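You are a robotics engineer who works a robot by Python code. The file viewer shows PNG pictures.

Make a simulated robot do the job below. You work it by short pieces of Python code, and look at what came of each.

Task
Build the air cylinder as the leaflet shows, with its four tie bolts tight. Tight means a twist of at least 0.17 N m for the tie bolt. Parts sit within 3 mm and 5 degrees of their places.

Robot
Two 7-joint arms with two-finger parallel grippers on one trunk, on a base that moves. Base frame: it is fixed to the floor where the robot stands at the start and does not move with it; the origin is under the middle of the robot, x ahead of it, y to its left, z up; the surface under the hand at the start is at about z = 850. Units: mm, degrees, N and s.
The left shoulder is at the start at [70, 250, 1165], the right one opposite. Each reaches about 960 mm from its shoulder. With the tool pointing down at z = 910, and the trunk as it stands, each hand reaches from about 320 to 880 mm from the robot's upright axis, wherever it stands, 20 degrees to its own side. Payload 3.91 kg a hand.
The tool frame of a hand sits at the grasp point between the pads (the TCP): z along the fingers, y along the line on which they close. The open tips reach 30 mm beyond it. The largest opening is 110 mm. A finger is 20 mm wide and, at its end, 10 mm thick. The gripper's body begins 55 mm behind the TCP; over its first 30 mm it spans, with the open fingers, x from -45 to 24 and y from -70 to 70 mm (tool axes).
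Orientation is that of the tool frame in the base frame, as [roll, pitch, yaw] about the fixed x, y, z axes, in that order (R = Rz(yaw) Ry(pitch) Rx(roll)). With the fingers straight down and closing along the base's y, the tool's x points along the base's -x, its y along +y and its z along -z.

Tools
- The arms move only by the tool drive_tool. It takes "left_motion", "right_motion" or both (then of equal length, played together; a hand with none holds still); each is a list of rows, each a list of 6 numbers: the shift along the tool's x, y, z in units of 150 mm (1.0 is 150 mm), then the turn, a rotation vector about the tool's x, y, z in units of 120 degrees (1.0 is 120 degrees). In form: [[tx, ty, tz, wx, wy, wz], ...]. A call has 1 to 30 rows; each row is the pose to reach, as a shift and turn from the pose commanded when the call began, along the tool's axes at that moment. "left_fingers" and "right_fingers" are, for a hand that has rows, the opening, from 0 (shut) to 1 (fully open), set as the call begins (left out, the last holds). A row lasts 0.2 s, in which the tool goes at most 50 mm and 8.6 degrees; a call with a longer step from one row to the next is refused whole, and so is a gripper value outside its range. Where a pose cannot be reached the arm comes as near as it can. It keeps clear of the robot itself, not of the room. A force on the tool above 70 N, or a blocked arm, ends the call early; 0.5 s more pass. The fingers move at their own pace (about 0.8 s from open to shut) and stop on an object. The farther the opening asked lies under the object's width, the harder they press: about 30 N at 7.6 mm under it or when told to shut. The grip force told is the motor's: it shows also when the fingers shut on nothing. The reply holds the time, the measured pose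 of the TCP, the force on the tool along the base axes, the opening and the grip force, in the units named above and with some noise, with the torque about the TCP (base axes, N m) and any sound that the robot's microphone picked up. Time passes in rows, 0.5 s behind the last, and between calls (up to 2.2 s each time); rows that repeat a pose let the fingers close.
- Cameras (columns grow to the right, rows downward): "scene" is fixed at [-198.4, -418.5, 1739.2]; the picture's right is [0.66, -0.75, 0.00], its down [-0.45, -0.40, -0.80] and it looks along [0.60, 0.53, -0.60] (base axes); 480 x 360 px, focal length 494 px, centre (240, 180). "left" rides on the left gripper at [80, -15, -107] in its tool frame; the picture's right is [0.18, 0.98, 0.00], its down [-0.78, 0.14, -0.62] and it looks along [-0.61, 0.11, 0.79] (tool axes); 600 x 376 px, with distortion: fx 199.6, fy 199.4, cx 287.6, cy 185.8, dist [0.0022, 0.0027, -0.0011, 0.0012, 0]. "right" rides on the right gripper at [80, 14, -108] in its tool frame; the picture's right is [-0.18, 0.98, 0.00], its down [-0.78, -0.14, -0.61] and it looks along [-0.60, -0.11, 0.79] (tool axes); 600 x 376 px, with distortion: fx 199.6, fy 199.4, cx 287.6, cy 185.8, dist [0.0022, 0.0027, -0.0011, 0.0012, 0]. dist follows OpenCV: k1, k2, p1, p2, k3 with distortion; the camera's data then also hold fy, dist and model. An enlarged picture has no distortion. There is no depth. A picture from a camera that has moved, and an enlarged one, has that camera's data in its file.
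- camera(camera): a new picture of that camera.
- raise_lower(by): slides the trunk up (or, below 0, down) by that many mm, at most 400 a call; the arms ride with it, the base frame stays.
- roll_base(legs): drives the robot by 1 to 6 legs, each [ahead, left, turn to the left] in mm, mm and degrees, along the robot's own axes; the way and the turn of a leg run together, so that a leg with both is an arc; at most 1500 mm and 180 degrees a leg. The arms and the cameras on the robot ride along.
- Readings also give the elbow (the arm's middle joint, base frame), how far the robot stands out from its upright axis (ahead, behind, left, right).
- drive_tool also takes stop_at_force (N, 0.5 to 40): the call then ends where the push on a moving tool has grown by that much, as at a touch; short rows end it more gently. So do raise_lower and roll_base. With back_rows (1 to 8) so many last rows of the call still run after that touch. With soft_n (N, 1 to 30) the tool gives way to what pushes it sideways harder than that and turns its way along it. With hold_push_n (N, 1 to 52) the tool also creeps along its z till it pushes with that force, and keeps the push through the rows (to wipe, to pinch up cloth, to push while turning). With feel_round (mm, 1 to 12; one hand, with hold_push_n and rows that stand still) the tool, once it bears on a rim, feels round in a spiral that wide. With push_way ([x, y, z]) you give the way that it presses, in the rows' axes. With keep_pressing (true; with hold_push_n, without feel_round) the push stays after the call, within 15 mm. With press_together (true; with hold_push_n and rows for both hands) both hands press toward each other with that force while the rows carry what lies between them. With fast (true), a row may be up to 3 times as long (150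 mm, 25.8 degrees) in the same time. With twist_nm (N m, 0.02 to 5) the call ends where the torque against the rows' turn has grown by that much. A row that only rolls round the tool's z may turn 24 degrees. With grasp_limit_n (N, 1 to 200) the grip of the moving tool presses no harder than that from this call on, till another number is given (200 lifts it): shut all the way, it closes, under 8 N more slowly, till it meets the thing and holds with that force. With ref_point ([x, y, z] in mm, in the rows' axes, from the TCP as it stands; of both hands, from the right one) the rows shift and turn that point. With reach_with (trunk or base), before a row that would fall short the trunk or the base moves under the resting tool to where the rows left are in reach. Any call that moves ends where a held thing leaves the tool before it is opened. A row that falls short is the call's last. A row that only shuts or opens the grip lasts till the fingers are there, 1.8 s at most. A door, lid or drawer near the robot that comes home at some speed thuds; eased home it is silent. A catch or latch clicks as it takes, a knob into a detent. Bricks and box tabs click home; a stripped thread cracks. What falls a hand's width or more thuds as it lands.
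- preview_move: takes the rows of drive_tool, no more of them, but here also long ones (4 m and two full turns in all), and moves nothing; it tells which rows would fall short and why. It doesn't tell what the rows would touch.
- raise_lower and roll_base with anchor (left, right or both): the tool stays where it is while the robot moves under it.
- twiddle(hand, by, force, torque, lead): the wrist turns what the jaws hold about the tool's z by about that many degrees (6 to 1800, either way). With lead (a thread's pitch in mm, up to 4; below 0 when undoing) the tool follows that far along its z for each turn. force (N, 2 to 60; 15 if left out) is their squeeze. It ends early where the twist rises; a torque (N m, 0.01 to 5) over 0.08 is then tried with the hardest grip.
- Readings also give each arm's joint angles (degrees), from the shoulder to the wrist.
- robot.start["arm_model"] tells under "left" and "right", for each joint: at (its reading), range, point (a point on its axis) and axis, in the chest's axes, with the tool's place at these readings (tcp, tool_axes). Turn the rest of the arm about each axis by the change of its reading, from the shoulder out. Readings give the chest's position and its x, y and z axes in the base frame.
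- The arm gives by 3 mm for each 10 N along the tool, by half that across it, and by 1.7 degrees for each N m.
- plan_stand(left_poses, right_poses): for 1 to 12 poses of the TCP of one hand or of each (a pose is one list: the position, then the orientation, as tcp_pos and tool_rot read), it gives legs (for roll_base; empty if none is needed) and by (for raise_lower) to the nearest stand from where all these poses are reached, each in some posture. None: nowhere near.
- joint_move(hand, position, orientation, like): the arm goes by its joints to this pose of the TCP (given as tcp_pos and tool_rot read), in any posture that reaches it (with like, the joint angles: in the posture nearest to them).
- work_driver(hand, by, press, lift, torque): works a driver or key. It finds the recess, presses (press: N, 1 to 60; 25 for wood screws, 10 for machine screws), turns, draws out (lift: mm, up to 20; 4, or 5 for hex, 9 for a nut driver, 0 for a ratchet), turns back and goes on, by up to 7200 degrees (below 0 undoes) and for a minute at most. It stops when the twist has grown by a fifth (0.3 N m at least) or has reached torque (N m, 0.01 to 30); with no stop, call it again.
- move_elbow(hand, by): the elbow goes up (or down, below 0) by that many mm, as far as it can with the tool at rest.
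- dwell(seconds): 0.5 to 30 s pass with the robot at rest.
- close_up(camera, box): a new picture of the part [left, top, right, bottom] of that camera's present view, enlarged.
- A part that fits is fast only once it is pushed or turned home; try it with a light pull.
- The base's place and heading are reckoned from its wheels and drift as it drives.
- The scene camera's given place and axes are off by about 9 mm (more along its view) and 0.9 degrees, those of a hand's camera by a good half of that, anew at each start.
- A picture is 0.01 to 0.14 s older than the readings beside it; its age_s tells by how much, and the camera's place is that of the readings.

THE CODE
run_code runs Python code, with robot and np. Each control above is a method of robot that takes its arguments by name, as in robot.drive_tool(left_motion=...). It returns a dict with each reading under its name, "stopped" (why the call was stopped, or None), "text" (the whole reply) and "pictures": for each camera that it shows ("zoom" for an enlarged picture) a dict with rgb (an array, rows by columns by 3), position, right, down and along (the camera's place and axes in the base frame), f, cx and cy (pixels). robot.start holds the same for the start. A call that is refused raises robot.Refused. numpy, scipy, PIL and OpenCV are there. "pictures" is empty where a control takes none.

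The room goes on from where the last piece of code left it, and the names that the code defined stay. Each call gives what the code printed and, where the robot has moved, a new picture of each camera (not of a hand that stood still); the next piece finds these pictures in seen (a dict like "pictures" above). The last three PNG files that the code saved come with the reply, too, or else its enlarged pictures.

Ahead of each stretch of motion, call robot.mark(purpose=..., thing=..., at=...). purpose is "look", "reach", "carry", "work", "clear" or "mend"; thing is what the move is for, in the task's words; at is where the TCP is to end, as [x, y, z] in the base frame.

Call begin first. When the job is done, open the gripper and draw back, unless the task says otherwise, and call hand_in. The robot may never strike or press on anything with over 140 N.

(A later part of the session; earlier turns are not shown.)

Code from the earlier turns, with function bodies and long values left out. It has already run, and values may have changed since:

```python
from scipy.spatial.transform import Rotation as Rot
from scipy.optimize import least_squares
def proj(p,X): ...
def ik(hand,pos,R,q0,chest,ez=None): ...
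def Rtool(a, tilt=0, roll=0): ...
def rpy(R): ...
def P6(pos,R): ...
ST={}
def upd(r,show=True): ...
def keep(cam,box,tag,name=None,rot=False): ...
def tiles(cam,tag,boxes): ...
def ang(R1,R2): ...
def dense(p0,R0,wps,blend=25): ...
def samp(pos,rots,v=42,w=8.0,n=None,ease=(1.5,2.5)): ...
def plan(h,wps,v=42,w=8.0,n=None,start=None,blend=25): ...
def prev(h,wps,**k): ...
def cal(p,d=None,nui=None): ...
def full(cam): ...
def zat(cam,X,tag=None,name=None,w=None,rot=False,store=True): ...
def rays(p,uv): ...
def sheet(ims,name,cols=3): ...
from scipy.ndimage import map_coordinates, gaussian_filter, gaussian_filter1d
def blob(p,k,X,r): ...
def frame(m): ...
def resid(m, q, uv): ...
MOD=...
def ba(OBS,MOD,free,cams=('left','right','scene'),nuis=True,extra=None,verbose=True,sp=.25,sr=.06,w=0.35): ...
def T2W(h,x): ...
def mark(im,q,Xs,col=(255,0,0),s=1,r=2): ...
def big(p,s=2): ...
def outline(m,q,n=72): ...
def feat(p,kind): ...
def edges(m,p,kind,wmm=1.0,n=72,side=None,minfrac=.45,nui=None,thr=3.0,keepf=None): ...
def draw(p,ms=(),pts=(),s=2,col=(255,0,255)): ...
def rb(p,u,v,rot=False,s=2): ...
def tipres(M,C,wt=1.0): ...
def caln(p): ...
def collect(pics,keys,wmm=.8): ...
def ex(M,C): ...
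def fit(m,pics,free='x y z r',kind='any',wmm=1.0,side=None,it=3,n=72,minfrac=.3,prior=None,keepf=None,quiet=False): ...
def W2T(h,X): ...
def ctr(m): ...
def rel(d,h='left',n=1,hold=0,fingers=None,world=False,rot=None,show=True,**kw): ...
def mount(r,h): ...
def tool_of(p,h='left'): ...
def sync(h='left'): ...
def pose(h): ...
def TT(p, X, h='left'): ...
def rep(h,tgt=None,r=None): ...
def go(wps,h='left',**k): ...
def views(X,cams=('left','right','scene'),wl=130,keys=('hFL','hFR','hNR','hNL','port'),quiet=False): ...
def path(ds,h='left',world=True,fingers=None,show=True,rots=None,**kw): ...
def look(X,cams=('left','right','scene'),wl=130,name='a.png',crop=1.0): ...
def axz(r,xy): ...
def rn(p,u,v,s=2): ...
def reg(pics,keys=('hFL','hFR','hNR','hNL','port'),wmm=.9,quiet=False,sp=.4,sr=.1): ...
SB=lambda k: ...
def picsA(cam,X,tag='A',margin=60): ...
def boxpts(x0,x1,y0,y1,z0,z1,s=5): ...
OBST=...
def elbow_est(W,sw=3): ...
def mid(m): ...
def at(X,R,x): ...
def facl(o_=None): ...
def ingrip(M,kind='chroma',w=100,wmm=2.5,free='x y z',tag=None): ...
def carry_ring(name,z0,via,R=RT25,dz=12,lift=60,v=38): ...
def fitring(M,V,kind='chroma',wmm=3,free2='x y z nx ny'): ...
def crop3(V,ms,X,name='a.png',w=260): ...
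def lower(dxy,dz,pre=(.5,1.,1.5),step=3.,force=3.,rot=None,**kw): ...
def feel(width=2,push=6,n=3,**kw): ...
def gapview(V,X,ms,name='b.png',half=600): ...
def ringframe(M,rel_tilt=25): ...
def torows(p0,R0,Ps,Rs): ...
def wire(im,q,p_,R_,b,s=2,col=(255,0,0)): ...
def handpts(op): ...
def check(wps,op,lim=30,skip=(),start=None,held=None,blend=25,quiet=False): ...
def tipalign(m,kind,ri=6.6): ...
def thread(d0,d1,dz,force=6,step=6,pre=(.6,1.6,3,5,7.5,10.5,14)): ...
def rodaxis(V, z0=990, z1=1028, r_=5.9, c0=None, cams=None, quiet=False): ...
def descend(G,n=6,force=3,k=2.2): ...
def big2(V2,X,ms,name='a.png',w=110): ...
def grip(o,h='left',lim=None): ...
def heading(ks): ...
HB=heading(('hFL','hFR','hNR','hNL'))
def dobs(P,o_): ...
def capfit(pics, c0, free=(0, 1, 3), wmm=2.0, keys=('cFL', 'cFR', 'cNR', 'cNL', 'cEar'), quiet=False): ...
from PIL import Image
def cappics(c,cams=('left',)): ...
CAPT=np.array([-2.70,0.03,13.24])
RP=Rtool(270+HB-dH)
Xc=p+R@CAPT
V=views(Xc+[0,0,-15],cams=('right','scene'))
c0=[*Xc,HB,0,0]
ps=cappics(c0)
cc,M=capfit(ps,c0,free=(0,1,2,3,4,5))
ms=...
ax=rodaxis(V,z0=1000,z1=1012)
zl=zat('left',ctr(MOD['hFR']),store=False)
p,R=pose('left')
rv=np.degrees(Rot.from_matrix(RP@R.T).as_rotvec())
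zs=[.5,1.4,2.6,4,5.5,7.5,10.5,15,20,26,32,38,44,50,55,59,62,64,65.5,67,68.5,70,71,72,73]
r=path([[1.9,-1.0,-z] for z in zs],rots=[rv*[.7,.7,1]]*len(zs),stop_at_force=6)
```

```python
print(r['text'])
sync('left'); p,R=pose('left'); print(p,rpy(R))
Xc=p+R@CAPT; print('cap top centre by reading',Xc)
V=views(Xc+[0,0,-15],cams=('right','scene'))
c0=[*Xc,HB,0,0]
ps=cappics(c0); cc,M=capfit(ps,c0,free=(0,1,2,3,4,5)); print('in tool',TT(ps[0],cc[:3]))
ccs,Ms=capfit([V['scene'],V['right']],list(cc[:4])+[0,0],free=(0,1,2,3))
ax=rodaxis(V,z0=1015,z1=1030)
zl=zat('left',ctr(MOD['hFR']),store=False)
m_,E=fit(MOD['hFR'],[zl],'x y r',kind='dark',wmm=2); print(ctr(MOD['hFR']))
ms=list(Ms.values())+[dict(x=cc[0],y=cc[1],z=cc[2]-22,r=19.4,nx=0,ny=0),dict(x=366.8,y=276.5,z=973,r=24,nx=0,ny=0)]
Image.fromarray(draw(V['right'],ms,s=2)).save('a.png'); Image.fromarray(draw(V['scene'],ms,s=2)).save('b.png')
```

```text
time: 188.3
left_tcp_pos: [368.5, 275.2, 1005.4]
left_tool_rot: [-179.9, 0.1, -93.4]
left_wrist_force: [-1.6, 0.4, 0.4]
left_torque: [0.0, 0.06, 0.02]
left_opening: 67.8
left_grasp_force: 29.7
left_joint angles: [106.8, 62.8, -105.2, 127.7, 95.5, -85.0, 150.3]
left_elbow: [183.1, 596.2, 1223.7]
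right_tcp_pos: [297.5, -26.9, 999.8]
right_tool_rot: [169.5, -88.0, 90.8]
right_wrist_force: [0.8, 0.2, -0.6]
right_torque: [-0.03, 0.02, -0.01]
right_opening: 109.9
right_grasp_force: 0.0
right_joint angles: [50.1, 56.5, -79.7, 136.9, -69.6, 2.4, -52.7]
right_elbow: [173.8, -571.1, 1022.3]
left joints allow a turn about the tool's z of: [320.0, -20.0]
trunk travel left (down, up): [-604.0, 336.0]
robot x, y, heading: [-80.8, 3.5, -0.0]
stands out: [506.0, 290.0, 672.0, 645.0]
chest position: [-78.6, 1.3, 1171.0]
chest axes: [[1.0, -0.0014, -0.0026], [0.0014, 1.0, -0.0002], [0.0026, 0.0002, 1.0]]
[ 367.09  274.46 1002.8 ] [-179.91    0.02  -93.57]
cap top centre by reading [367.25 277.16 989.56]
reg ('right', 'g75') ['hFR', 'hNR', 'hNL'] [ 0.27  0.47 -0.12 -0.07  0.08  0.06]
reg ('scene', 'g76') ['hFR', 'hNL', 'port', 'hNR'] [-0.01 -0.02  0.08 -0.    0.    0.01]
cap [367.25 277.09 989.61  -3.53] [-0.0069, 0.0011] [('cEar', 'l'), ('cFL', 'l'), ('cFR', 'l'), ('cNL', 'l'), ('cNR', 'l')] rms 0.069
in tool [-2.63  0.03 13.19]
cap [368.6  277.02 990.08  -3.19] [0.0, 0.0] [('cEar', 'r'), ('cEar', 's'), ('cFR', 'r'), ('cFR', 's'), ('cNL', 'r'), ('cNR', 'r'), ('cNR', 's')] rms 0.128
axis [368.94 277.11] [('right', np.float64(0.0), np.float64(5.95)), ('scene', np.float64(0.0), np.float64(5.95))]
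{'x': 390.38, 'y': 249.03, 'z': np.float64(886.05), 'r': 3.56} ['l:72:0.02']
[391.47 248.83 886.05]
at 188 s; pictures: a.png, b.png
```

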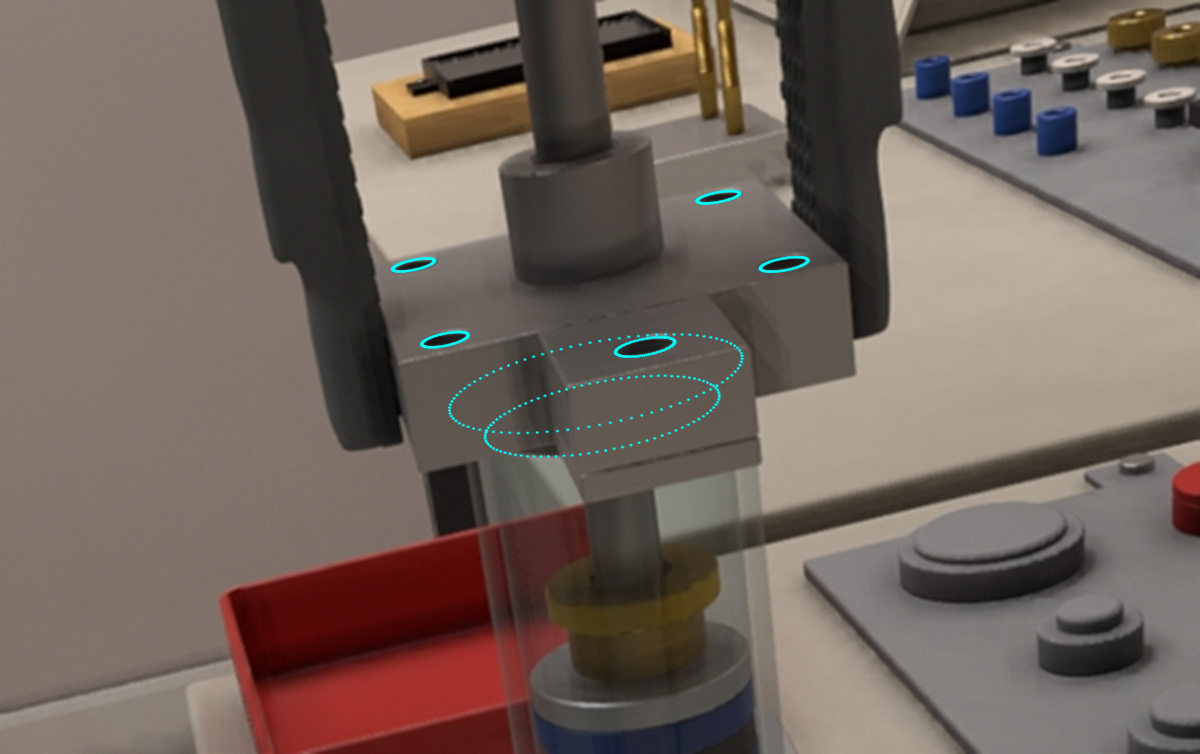

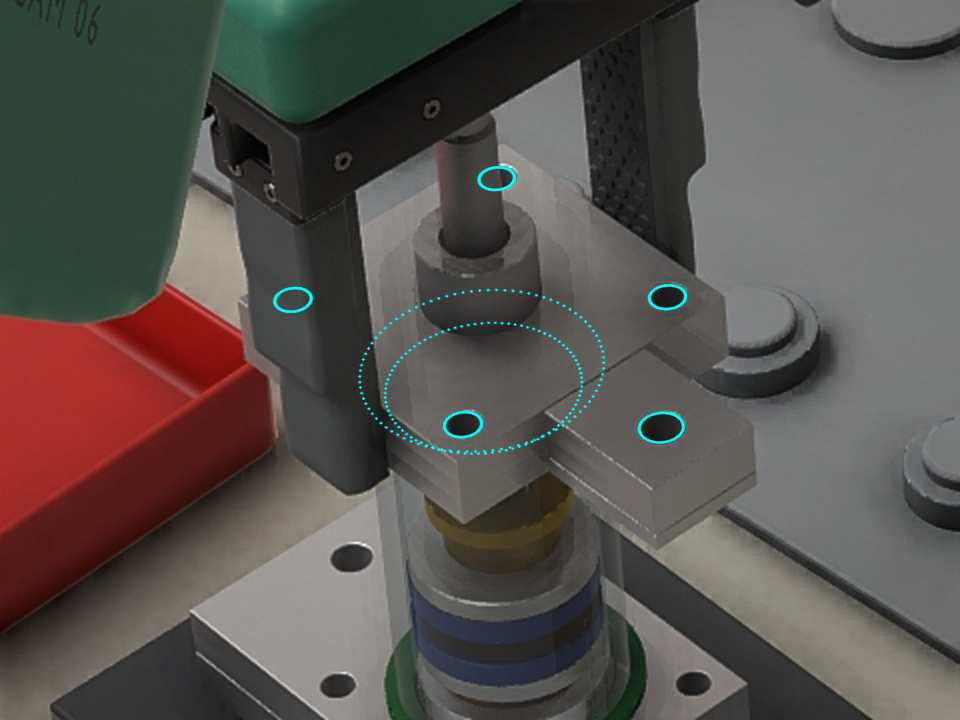

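```python
F0=ST['left_wrist_force']
zs=[.3,.9,1.6,2.4,3.2,4,4.8,5.6]
r=path([[-1.3,-.6,-z] for z in zs],rots=[[0,0,-.15]]*len(zs),stop_at_force=8)
```

```text
t=189.8 left pos [ 367.6  274.7 1002.5] rot [-179.9, 0.1, -93.4] F [-0.1, 0.7, 0.2] T [0.05, 0.06, 0.0] open 67.8 grip 30.3
   q [106.7, 62.8, -105.1, 127.9, 95.5, -85.1, 150.4] elbow [183.2, 596.9, 1223.8] chest [-78.2, 1.4, 1170.8]
   err [1.81 0.84 5.3 ] [ 0.08 -0.01  0.32]
   >> stopped in row 5 (left hand): the force on the tool changed by as much as was asked; the commanded pose now lies on the row's line, as far along as the tool got ["stopped in row 5 (left hand): the force on the tool changed by as much as was asked; the commanded pose now lies on the row's line, as far along as the tool got"]
at 190 s; pictures: scene
```

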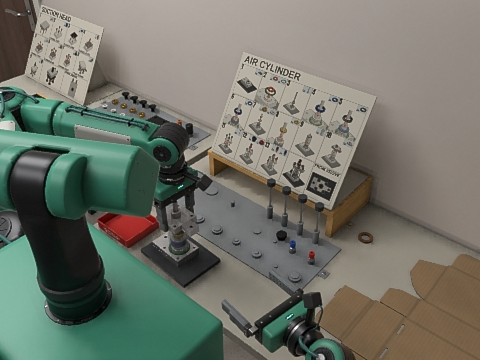

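```python
sync('left'); p,R=pose('left'); print(p,rpy(R))
Xc=p+R@CAPT; print('cap top centre by reading',Xc)
V=views(Xc+[0,0,-15],cams=('right','scene'))
c0=[*Xc,HB,0,0]
ps=cappics(c0); cc,M=capfit(ps,c0,free=(0,1,2,3,4,5)); print('in tool',TT(ps[0],cc[:3]))
ccs,Ms=capfit([V['scene'],V['right']],list(cc[:4])+[0,0],free=(0,1,2,3))
ccs2,Ms=capfit([V['scene'],V['right']],list(ccs),free=(0,1,2,3,4,5))
ax=rodaxis(V,z0=1015,z1=1030)
zl=zat('left',ctr(MOD['hFR']),store=False)
m_,E=fit(MOD['hFR'],[zl],'x y r',kind='dark',wmm=2); print(ctr(MOD['hFR']))
zg=zat('right',[367,276,895],store=False)
Image.fromarray(big(V['right'],2)).save('a.png'); Image.fromarray(big(zg,2)).save('b.png')
```

```text
[ 367.21  274.2  1002.86] [-179.83    0.    -93.4 ]
cap top centre by reading [367.38 276.9  989.62]
reg ('right', 'g77') ['hFR', 'hNR', 'hNL'] [ 0.31  0.47 -0.12 -0.07  0.08  0.08]
reg ('scene', 'g78') ['hFR', 'hNL', 'port', 'hNR'] [-0.02 -0.02  0.14 -0.    0.    0.01]
cap [367.37 276.83 989.67  -3.35] [-0.0087, 0.0015] [('cEar', 'l'), ('cFL', 'l'), ('cFR', 'l'), ('cNL', 'l'), ('cNR', 'l')] rms 0.074
in tool [-2.63  0.03 13.19]
cap [367.61 276.87 989.57  -3.16] [0.0, 0.0] [('cEar', 'r'), ('cEar', 's'), ('cFR', 'r'), ('cFR', 's'), ('cNL', 'r'), ('cNR', 'r'), ('cNR', 's')] rms 0.134
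cap [367.69 276.78 989.56  -3.41] [-0.0028, 0.003] [('cEar', 'r'), ('cEar', 's'), ('cFL', 'r'), ('cFR', 'r'), ('cFR', 's'), ('cNL', 'r'), ('cNR', 'r'), ('cNR', 's')] rms 0.103
axis [367.98 277.12] [('right', np.float64(0.0), np.float64(6.05)), ('scene', np.float64(0.0), np.float64(5.9))]
{'x': 391.77, 'y': 249.14, 'z': np.float64(886.05), 'r': 3.57} ['l:72:0.02']
[391.47 248.83 886.05]
at 190 s; pictures: a.png, b.png
```

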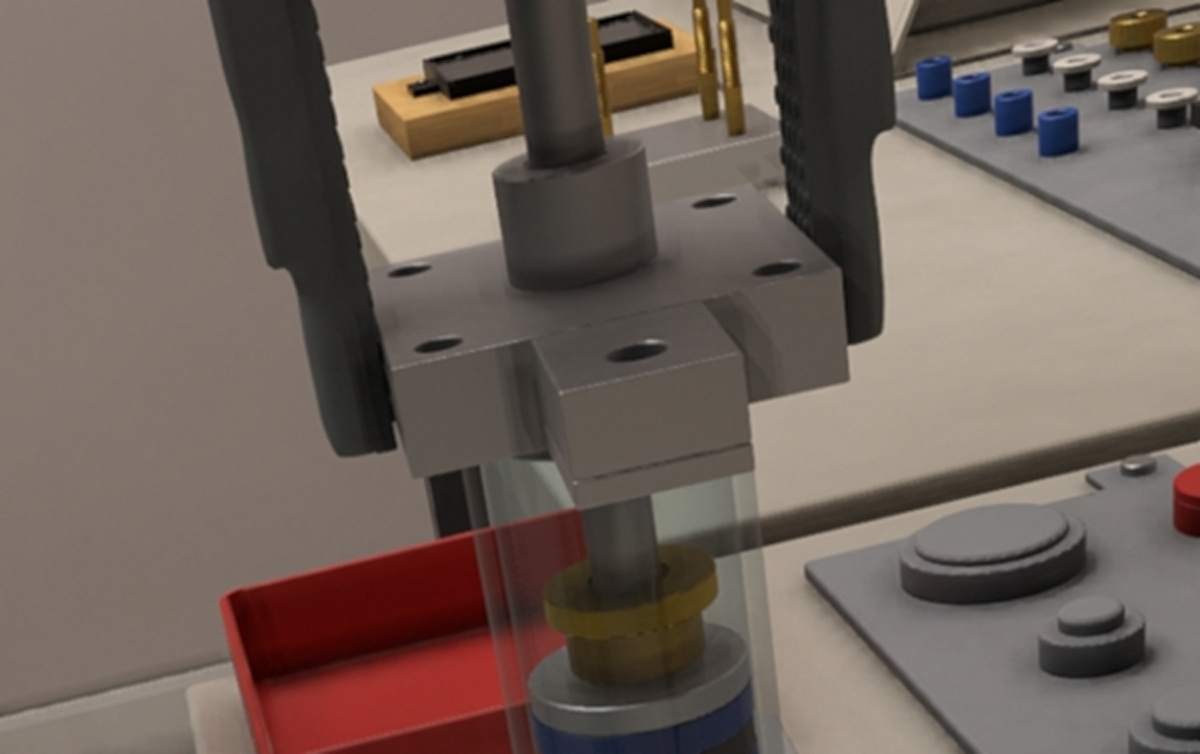

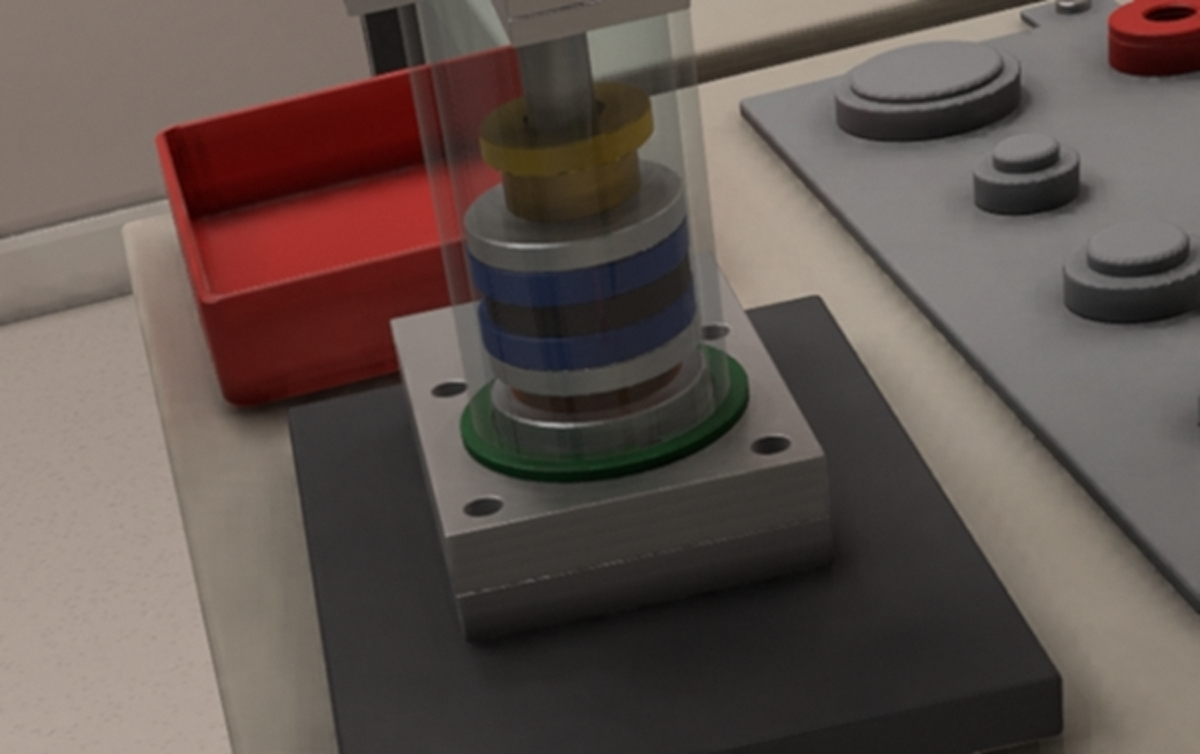

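```python
ZC=989.5
OBST['cap']=(367.4,276.6,37,37,ZC); OBST['capboss']=(367.4,276.6,12.3,1005.6); OBST['ear']=(364.3,224,20,ZC)
p0,R0=pose('left')
up=[(p0+[0,0,74],R0)]
RB=Rtool(270)
HB1=(np.array([631.5,199.1,1022.]),RB)
w2=[(np.array([450,255,1082.]),R0,40),(np.array([625,200,1050.]),RB,20),HB1]
d=check(w2,36,start=up[0]); 
if d>3:
    robot.mark(purpose='clear',thing='top cap',at=[float(x) for x in up[0][0]])
    path([[0,0,0],[0,0,0],[0,0,6],[0,0,22],[0,0,46],[0,0,66],[0,0,74]],fingers=80)
    robot.mark(purpose='reach',thing='tie bolt',at=[631.5,199.1,1002.])
    go(w2,v=42,fingers=36)
```

```text
  clear: bolt1/finger 12.0 at [ 632.  199. 1022.]; rod/finger 13.6 at [ 380.  271. 1078.]; leaflet/body 21.5 at [ 632.  199. 1022.]; leaflet/finger 24.8 at [ 632.  199. 1022.] | lowest finger 992.0
t=192.0 left pos [ 367.1  273.3 1074.9] rot [-179.9, 0.1, -93.5] F [-0.8, -0.7, -0.1] T [0.03, 0.05, 0.03] open 79.6 grip 0.2
   q [112.3, 62.2, -99.2, 125.8, 104.2, -92.5, 149.5] elbow [181.5, 594.1, 1243.5] chest [-78.2, 1.4, 1170.9]
   err [-0.11 -0.9  -1.96] [ 0.1   0.07 -0.1 ]
t=194.9 left pos [ 632.1  196.1 1021.4] rot [180.0, 0.2, -90.3] F [0.3, -0.1, 0.0] T [0.0, 0.0, 0.0] open 35.9 grip 0.0
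   q [100.7, 29.8, -102.1, 73.5, 100.6, -86.2, 132.2] elbow [342.0, 432.4, 1235.2] chest [-76.7, 0.5, 1171.1]
   err [ 0.6 -3.  -0.6] [ 0.2 -0.  -0.3]
at 195 s; pictures: scene, left
```

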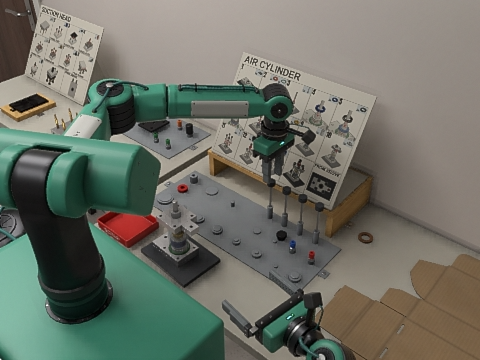

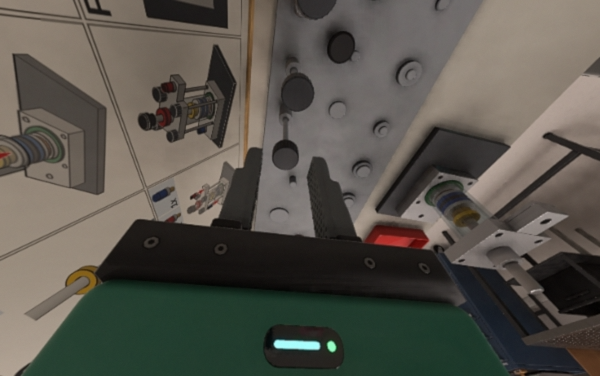

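```python
sync('left'); p,R=pose('left'); print(p,rpy(R))
B1=np.array([631.5,199.1,982.2])
zl=zat('left',B1+[0,0,-10],store=False,w=100); zr=zat('right',B1+[0,0,-20],store=False); zs_=zat('scene',B1+[0,0,-45],store=False)
Image.fromarray(big(zl,2)).save('a.png')
V=views([367.4,276.6,985],cams=('right','scene'))
CP,MC=capfit([V['scene'],V['right']],[367.6,276.8,ZC,-3.4,0,0],free=(0,1,2,3,4,5))
capfit([V['scene'],V['right']],[367.6,276.8,ZC,-3.4,0,0],free=(0,1,2,3))
zq=robot.close_up(camera='scene',box=[215,135,295,195])['pictures']['zoom']['rgb']
Image.fromarray(zq).resize((960,720),Image.BICUBIC).save('b.png')
sheet([zr['rgb'],zs_['rgb']],'c.png',cols=2)
```

```text
[ 631.62  196.96 1021.78] [179.94   0.33 -90.16]
reg ('right', 'g79') ['hFR', 'hNR', 'hNL'] [ 0.27  0.44 -0.11 -0.06  0.08  0.06]
reg ('scene', 'g80') ['port', 'hFR', 'hNR', 'hNL'] [-0.03 -0.01  0.1  -0.    0.    0.01]
cap [367.95 276.81 989.53  -3.45] [0.0011, 0.0026] [('cEar', 'r'), ('cEar', 's'), ('cFL', 'r'), ('cFR', 'r'), ('cFR', 's'), ('cNL', 'r'), ('cNL', 's'), ('cNR', 'r'), ('cNR', 's')] rms 0.101
cap [367.95 276.85 989.54  -3.38] [0.0, 0.0] [('cEar', 'r'), ('cEar', 's'), ('cFL', 'r'), ('cFR', 'r'), ('cFR', 's'), ('cNL', 'r'), ('cNL', 's'), ('cNR', 'r'), ('cNR', 's')] rms 0.123
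at 195 s; pictures: a.png, b.png, c.png
```

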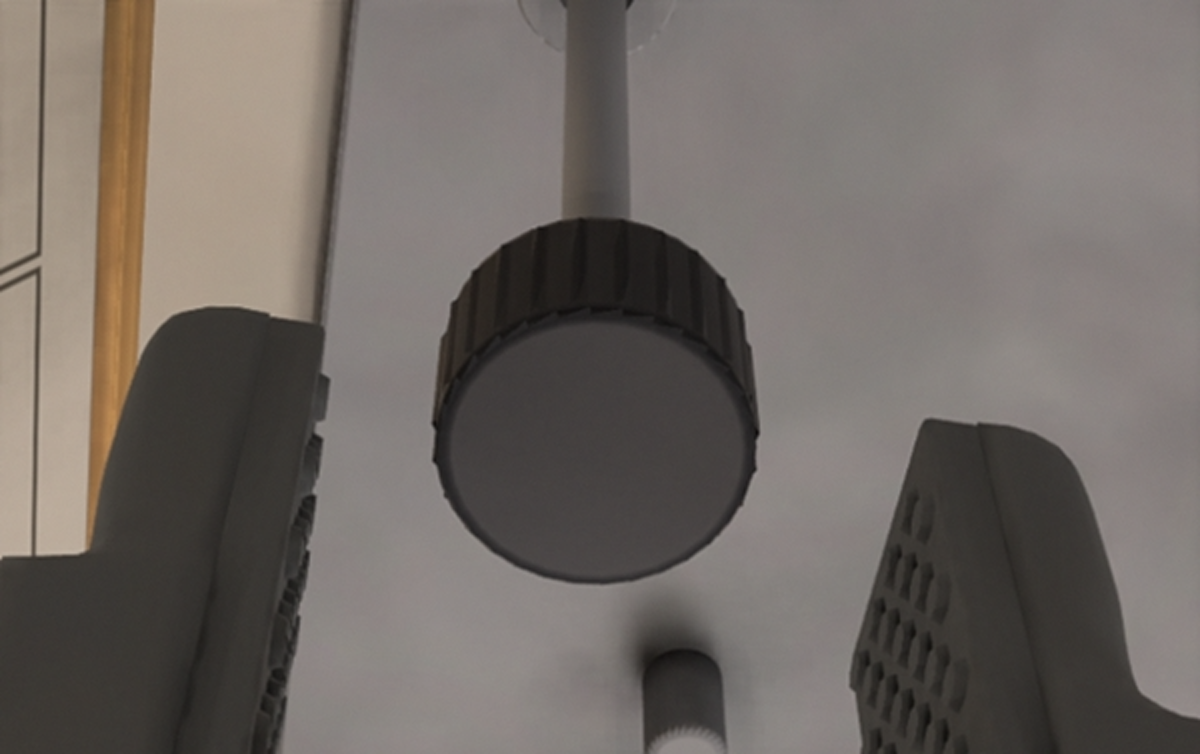

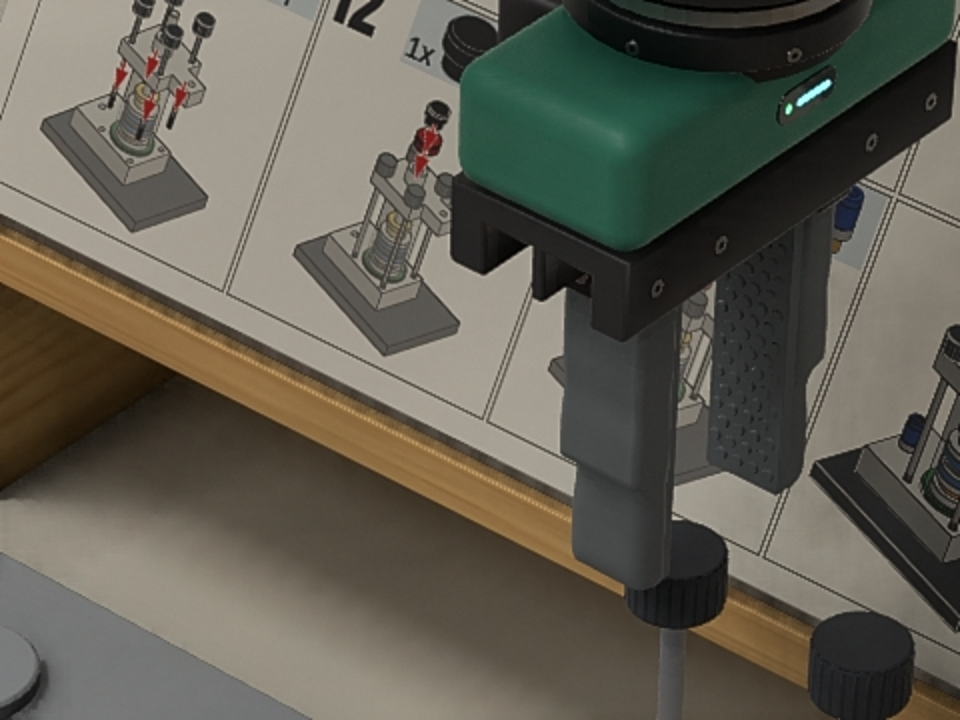

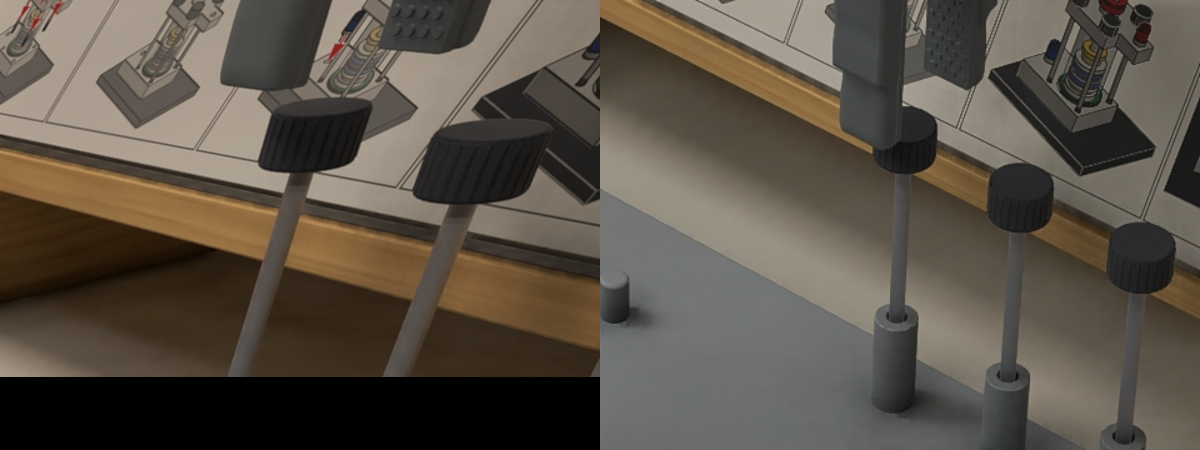

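```python
m0=dict(x=631.5,y=199.1,z=982.2,r=10.8,nx=0,ny=0)
Image.fromarray(draw(zl,[m0,dict(m0,z=968.2)],s=2)).save('a.png')
```

```text
at 195 s; pictures: a.png
```

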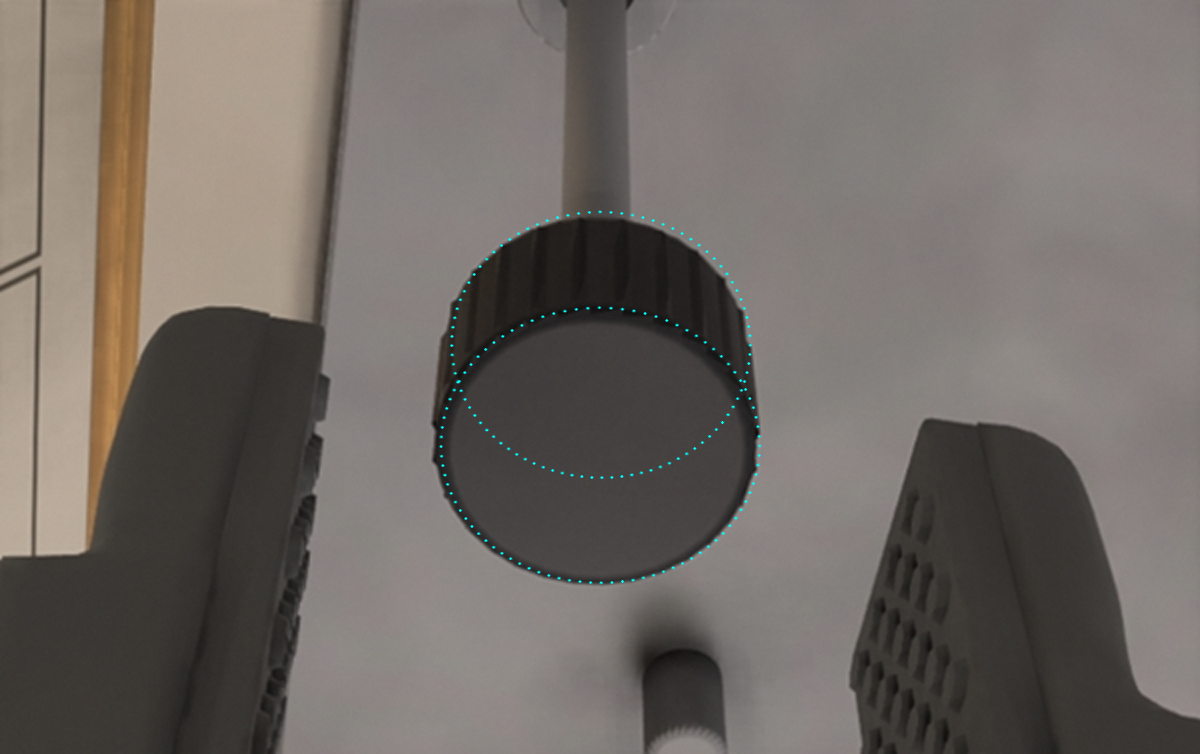

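```python
def headfit(X,z=None,free='x y',w=100):
    z=z or zat('left',np.array(X)+[0,0,-6],store=False,w=w)
    m_,E=fit(dict(x=X[0],y=X[1],z=X[2],r=10.9,h=13.4,nx=0,ny=0),[z],free,kind='dark',wmm=2.0)
    return m_,z
m_,_=headfit(B1,zl,'x y h r'); m_,_=headfit(B1,zl,'x y z h')
m_,_=headfit(B1,zl)
rodaxis({'r':zr,'s':zs_},z0=925,z1=960,r_=2.7,c0=B1[:2])
G=(np.array([m_['x'],m_['y'],982.2-11.5+30]),RB)
robot.mark(purpose='reach',thing='tie bolt',at=[float(x) for x in G[0]])
r=descend(G,n=4,force=3,k=3)
print(r['stopped'])
```

```text
{'x': 631.84, 'y': 199.14, 'z': np.float64(982.2), 'r': 10.9, 'h': 12.8, 'nx': 0, 'ny': 0} ['l:72:0.02']
{'x': 631.84, 'y': 199.14, 'z': 982.2, 'r': 10.9, 'h': 12.79, 'nx': 0, 'ny': 0} ['l:72:0.02']
{'x': 631.81, 'y': 199.26, 'z': np.float64(982.2), 'r': 10.9, 'h': 13.4, 'nx': 0, 'ny': 0} ['l:72:0.10']
axis [624.37 193.66] [('r', np.float64(0.05), np.float64(2.8)), ('s', np.float64(-0.05), np.float64(2.85))]
t=196.2 left pos [630.5 199.5 999.8] rot [-179.8, -0.3, -90.3] F [0.6, -0.6, 0.2] T [0.0, 0.01, -0.01] open 35.9 grip 0.1
   q [99.0, 30.4, -102.2, 74.2, 99.4, -84.4, 132.3] elbow [341.8, 434.9, 1224.3] chest [-76.6, 0.6, 1171.1]
   err [-1.31  0.24 -0.9 ] [-0.3 -0.2 -0.3]
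None
at 196 s; pictures: scene, left
```

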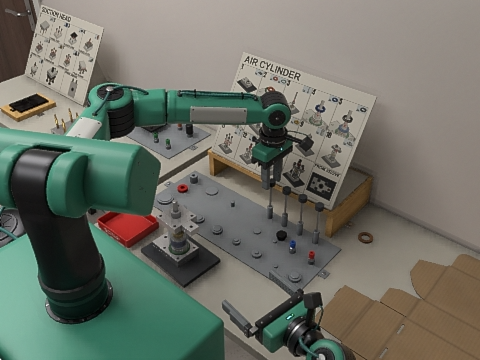

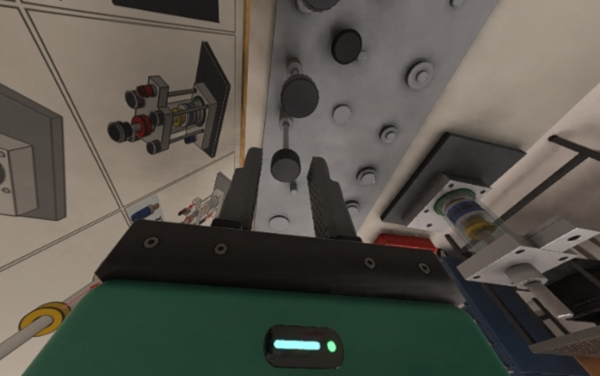

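```python
def headfit(X,z=None,free='x y',w=100):
    z=z or zat('left',np.array(X)+[0,0,-6],store=False,w=w)
    m_,E=fit(dict(x=X[0],y=X[1],z=X[2],r=10.9,h=12.8,nx=0,ny=0),[z],free,kind='dark',wmm=2.5)
    return m_,z
sync('left'); print(pose('left')[0],rpy(pose('left')[1]))
m_,zl=headfit([631.84,199.14,982.2],free='x y z'); print('head top in tool',TT(zl,ctr(m_)))
m_,zl=headfit([631.84,199.14,982.2],zl); print('head top in tool',TT(zl,ctr(m_)))
Image.fromarray(draw(zl,[m_],s=2)).save('a.png')
```

```text
[ 631.46  199.18 1000.4 ] [-179.82   -0.04  -90.23]
{'x': 631.99, 'y': 198.43, 'z': 981.35, 'r': 10.9, 'h': 12.8, 'nx': 0, 'ny': 0} ['l:69:0.02']
head top in tool [ 0.73 -0.47 19.05]
{'x': 632.06, 'y': 197.91, 'z': 982.2, 'r': 10.9, 'h': 12.8, 'nx': 0, 'ny': 0} ['l:69:0.08']
head top in tool [ 1.25 -0.55 18.2 ]
at 196 s; pictures: a.png
```

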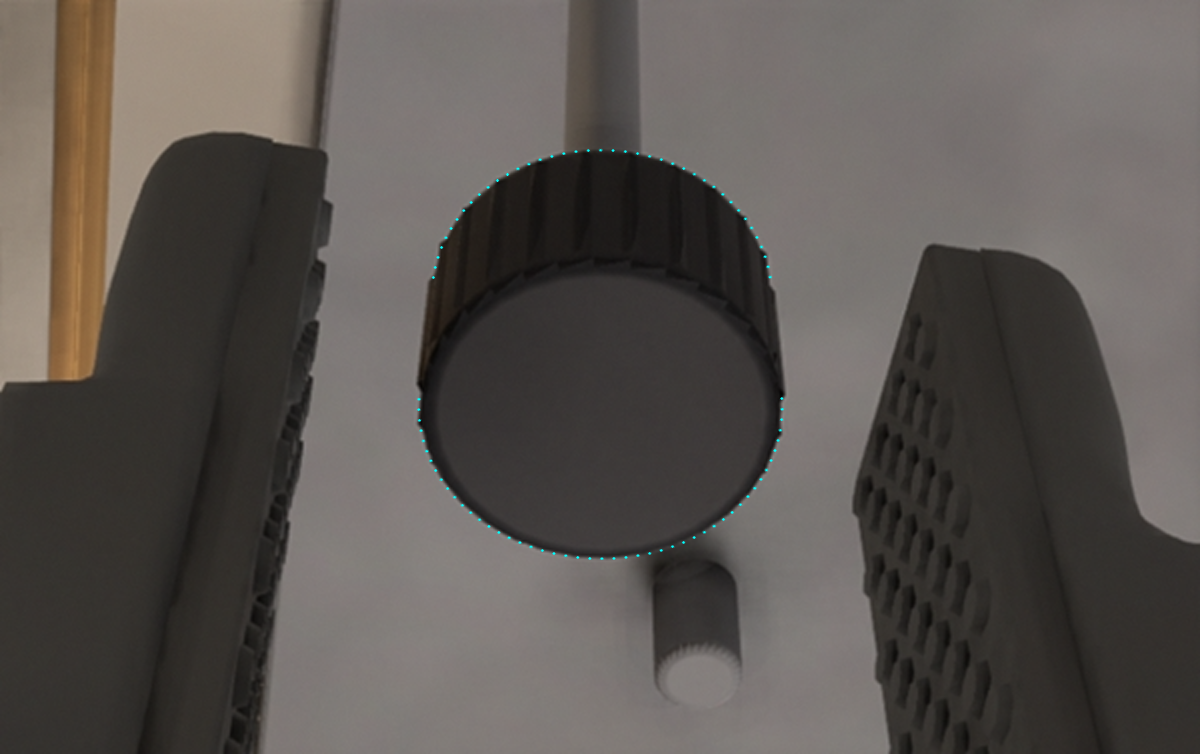

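```python
LOC={'FL':(25.95,25.95),'FR':(25.95,-25.95),'NR':(-25.95,-25.95),'NL':(-25.95,25.95)}
def caphole(k,c=None):
    c=CP if c is None else c
    return np.array(c[:3])+Rot.from_euler('z',c[3],degrees=True).as_matrix()@[*LOC[k],0]
def boltpts(t):
    th=np.linspace(0,2*np.pi,12,endpoint=False)
    return np.array([[t[0]+3*np.cos(a),t[1]+3*np.sin(a),z] for a in th for z in np.arange(t[2],30,-4)])
TIP=np.array([.7,0,19.05+126.4])
RI=Rtool(270+HB)
HOV=at(caphole('FL')+[0,0,7],RI,TIP)
p0,R0=pose('left')
wps=[(p0+[0,0,75],R0,20),(np.array([470,285,1150.]),RI,50),HOV]
OBST['holder1']=(631.5,199.1,7,900); OBST.pop('bolt1')
d=check(wps,21,held=boltpts(TIP),skip=('holder1',)); rr_=prev('left',wps)
if d>2 and 'every row' in rr_['text']:
    grip(0,lim=22)
    robot.mark(purpose='carry',thing='tie bolt',at=[float(x) for x in np.r_[HOV[0][:2],1030]])
    go(wps,v=36)
```

```text
clear: cap/held 7.0 at [ 395.  302. 1142.]; leaflet/body 16.0 at [ 631.  199. 1002.]; capboss/held 22.1 at [ 395.  302. 1142.]; tube/held 25.6 at [ 395.  302. 1142.]; leaflet/finger 26.3 at [ 631.  199. 1002.]; rod/held 28.7 at [ 395.  302. 1142.] | lowest finger 972.3
left 11 rows: every row is in reach
grip 197.3 20.8 18.1 [-0.7, 1.1, 0.2] None []
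t=200.2 left pos [ 394.9  303.8 1142.2] rot [179.9, -0.2, -93.2] F [-0.2, 0.1, -0.5] T [-0.01, 0.01, -0.02] open 20.8 grip 17.9
   q [117.0, 62.2, -96.2, 117.1, 109.5, -99.7, 142.8] elbow [172.9, 593.5, 1263.4] chest [-78.3, 0.6, 1172.1]
   err [-0.55  1.95  0.22] [-0.19  0.11  0.29]
at 200 s; pictures: scene, left
```

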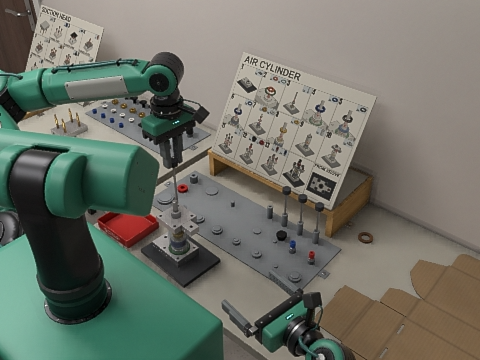

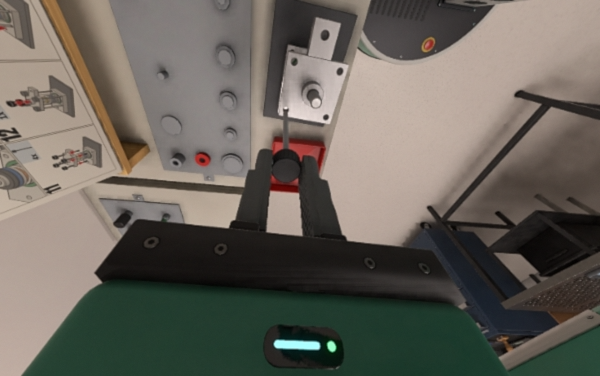

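```python
sync('left'); p,R=pose('left'); print(p,rpy(R))
T=p+R@TIP; H=caphole('FL'); print('tip guess',T,'hole',H)
m_,zh=headfit(p+R@[.7,0,19.05],free='x y z'); print('head top in tool',TT(zh,ctr(m_)))
V=views(T,cams=('right','scene'))
zl=zat('left',T+[0,0,0],store=False,w=100)
hm=dict(x=H[0],y=H[1],z=H[2],r=3.55,nx=0,ny=0); tm=dict(x=T[0],y=T[1],z=T[2],r=2.85,nx=0,ny=0)
Image.fromarray(draw(zl,[hm,tm],s=2)).save('a.png');Image.fromarray(draw(V['right'],[hm,tm],s=2)).save('b.png');Image.fromarray(draw(V['scene'],[hm,tm],s=2)).save('c.png')
```

```text
[ 395.34  303.27 1140.94] [179.74  -0.24 -93.25]
tip guess [394.61 302.01 995.49] hole [395.41 301.16 989.53]
{'x': 395.3, 'y': 302.66, 'z': 1121.75, 'r': 10.9, 'h': 12.8, 'nx': 0, 'ny': 0} ['l:70:0.03']
head top in tool [ 0.54 -0.08 19.19]
reg ('right', 'g81') ['hFR', 'hNR', 'hNL'] [ 0.27  0.43 -0.11 -0.06  0.07  0.06]
reg ('scene', 'g82') ['hFR', 'hNR', 'hNL', 'port'] [-0.02 -0.03  0.1  -0.    0.    0.01]
at 200 s; pictures: a.png, b.png, c.png
```

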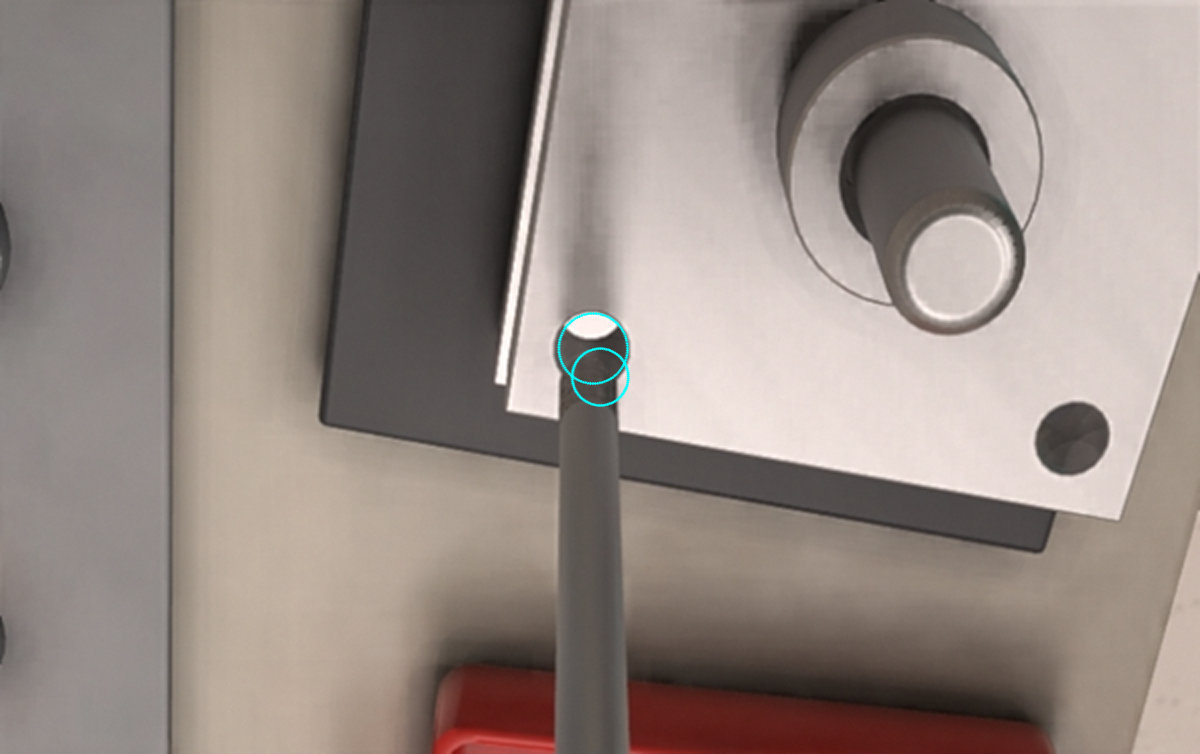

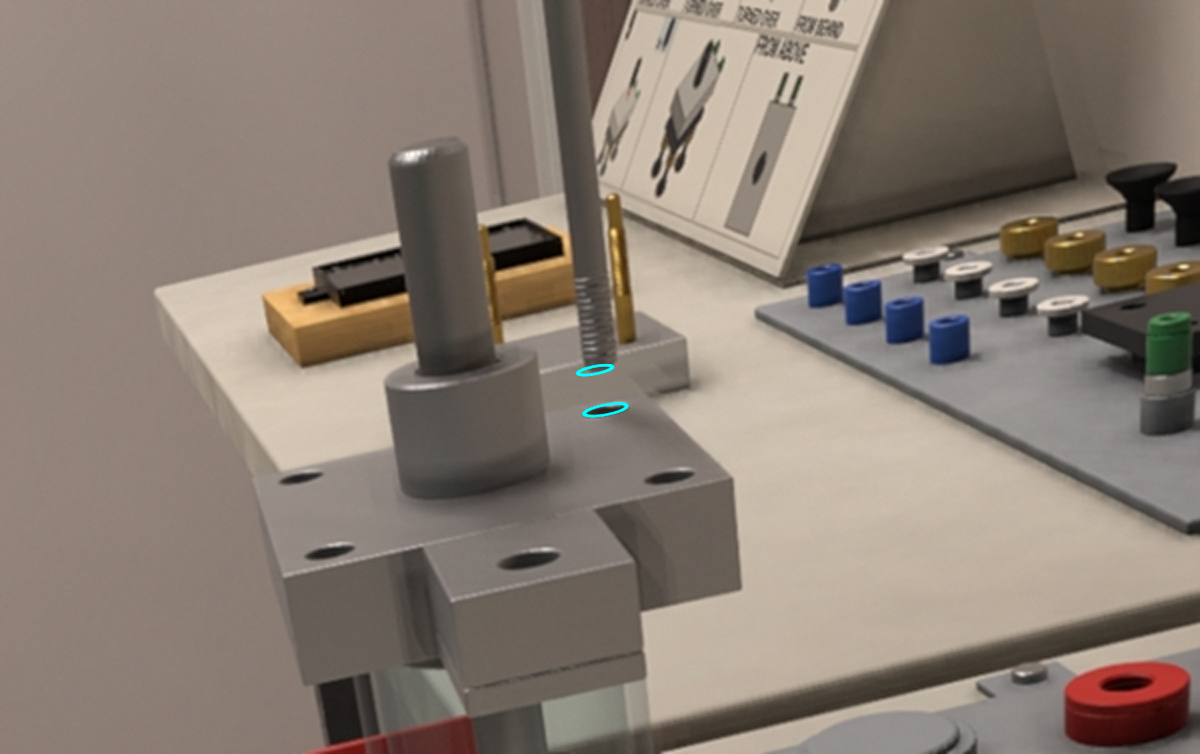

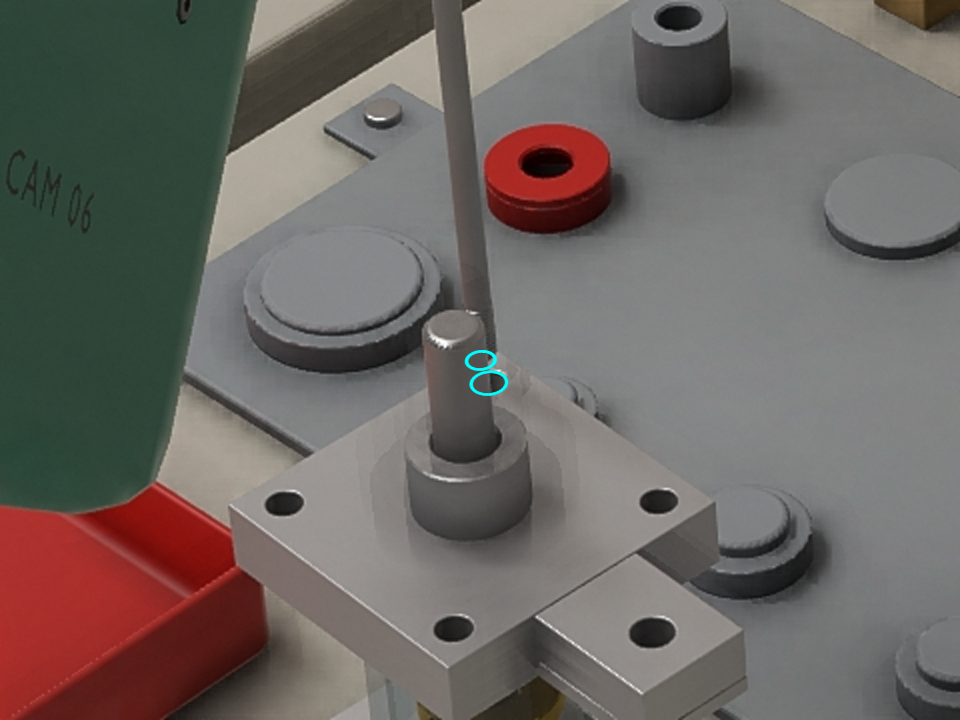

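```python
def shankline(pics,c0,segs,r_=2.9,quiet=False):
    # lateral offsets of the shank's middle in each picture, per height band -> straight line c(z)=c+s*(z-zm)
    zm=np.mean(segs); c=np.array(c0[:2],float); s=np.array(c0[2:] if len(c0)>2 else [0,0],float)
    for it in range(2):
        A=[];B=[];out=[]
        for p_ in pics:
            q=caln(p_); H_,W_=p_['rgb'].shape[:2]
            for z0,z1 in segs:
                zc=(z0+z1)/2; cc_=c+s*(zc-zm); d=cc_-q['position'][:2]; d/=np.linalg.norm(d); n=np.array([-d[1],d[0]])
                ts=np.arange(-r_-2.6,r_+2.61,.05); zs=np.linspace(z0,z1,15)
                P=np.array([[[*(c+s*(z-zm)+n*t),z] for t in ts] for z in zs]); uv=proj(q,P.reshape(-1,3)).reshape(len(zs),len(ts),2)
                ok=(uv[...,0].min(1)>1)&(uv[...,0].max(1)<W_-2)&(uv[...,1].min(1)>1)&(uv[...,1].max(1)<H_-2)
                if ok.sum()<8: continue
                G=0
                for ch in range(3):
                    pr=map_coordinates(np.log(p_['rgb'][...,ch].astype(float)+10),[uv[ok,:,1],uv[ok,:,0]],order=1); G=G+gaussian_filter1d(pr,3,axis=1,order=1)**2
                G=np.median(np.sqrt(G),0); best=None
                for rr_ in np.arange(r_-.2,r_+.21,.05):
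                    o_=np.arange(-2.2,2.21,.05); sc=np.sqrt(np.interp(o_-rr_,ts,G)*np.interp(o_+rr_,ts,G)); j=sc.argmax()
                    if best is None or sc[j]>best[0]: best=(sc[j],o_[j],rr_)
                w_=min(1,best[0]/.02)
                A.append(w_*np.r_[n,n*(zc-zm)]);B.append(w_*best[1]); out.append((p_['cam'][0],int(zc),round(float(best[1]),2),round(float(best[2]),2),round(float(w_),1)))
        A=np.array(A);B=np.array(B)
        x=least_squares(lambda x:np.r_[A@x-B,x[:2]*.02,(s+x[2:])*5],np.zeros(4),loss='soft_l1',f_scale=.1).x; c=c+x[:2]; s=s+x[2:]
    if not quiet: print('line at z',zm,c,'slope deg',np.degrees(s),out)
    return (lambda z:c+s*(z-zm)),s
zr2=zat('right',T+[0,0,70],store=False); zr2['tag']=V['right']['tag']; zs2=zat('scene',T+[0,0,70],store=False); zs2['tag']=V['scene']['tag']
Lf,s=shankline([V['right'],V['scene'],zr2,zs2],T[:2],[(1012,1028),(1030,1048),(1050,1068),(1070,1088)])
print('tip',Lf(996),'head',Lf(1121.7))
Ll,s_=shankline([zl],T[:2],[(1012,1028),(1030,1048),(1050,1068)])
print('left: tip',Ll(996),'head',Ll(1121.7))
ps=cappics(CP); cl,_=capfit(ps,list(CP),free=(0,1,3)); print('hole by left',caphole('FL',cl))
print('block hole',ctr(MOD['hFL']))
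```

```text
line at z 1049.25 [395.8  303.03] slope deg [0.06 0.52] [('r', 1020, -0.0, 2.7, 1.0), ('r', 1039, -0.1, 2.85, 1.0), ('s', 1020, -0.0, 2.7, 1.0), ('s', 1039, 0.05, 2.7, 1.0), ('s', 1059, -0.0, 2.7, 1.0), ('s', 1079, -0.0, 2.7, 1.0), ('r', 1020, 0.05, 2.7, 1.0), ('r', 1039, -0.0, 2.8, 1.0), ('r', 1059, 0.05, 2.8, 1.0), ('r', 1079, 0.05, 2.75, 1.0), ('s', 1020, 0.05, 2.75, 1.0), ('s', 1039, -0.0, 2.7, 1.0), ('s', 1059, -0.0, 2.7, 1.0), ('s', 1079, 0.05, 2.75, 1.0)]
tip [395.74 302.55] head [395.88 303.69]
line at z 1039.3333333333333 [395.7  302.15] slope deg [-0.14 -0.02] [('l', 1020, -0.05, 2.85, 1.0), ('l', 1039, -0.0, 2.75, 1.0), ('l', 1059, -0.0, 2.75, 1.0)]
left: tip [395.8  302.16] head [395.5  302.13]
cap [368.11 277.1  989.53  -3.54] [0.0011, 0.0026] [('cEar', 'l'), ('cFR', 'l'), ('cNL', 'l'), ('cNR', 'l')] rms 0.17
hole by left [395.62 301.4  989.53]
block hole [394.61 300.66 885.95]
at 200 s; pictures: 1222_zoom.png, 1224_zoom.png, 1226_zoom.png
```

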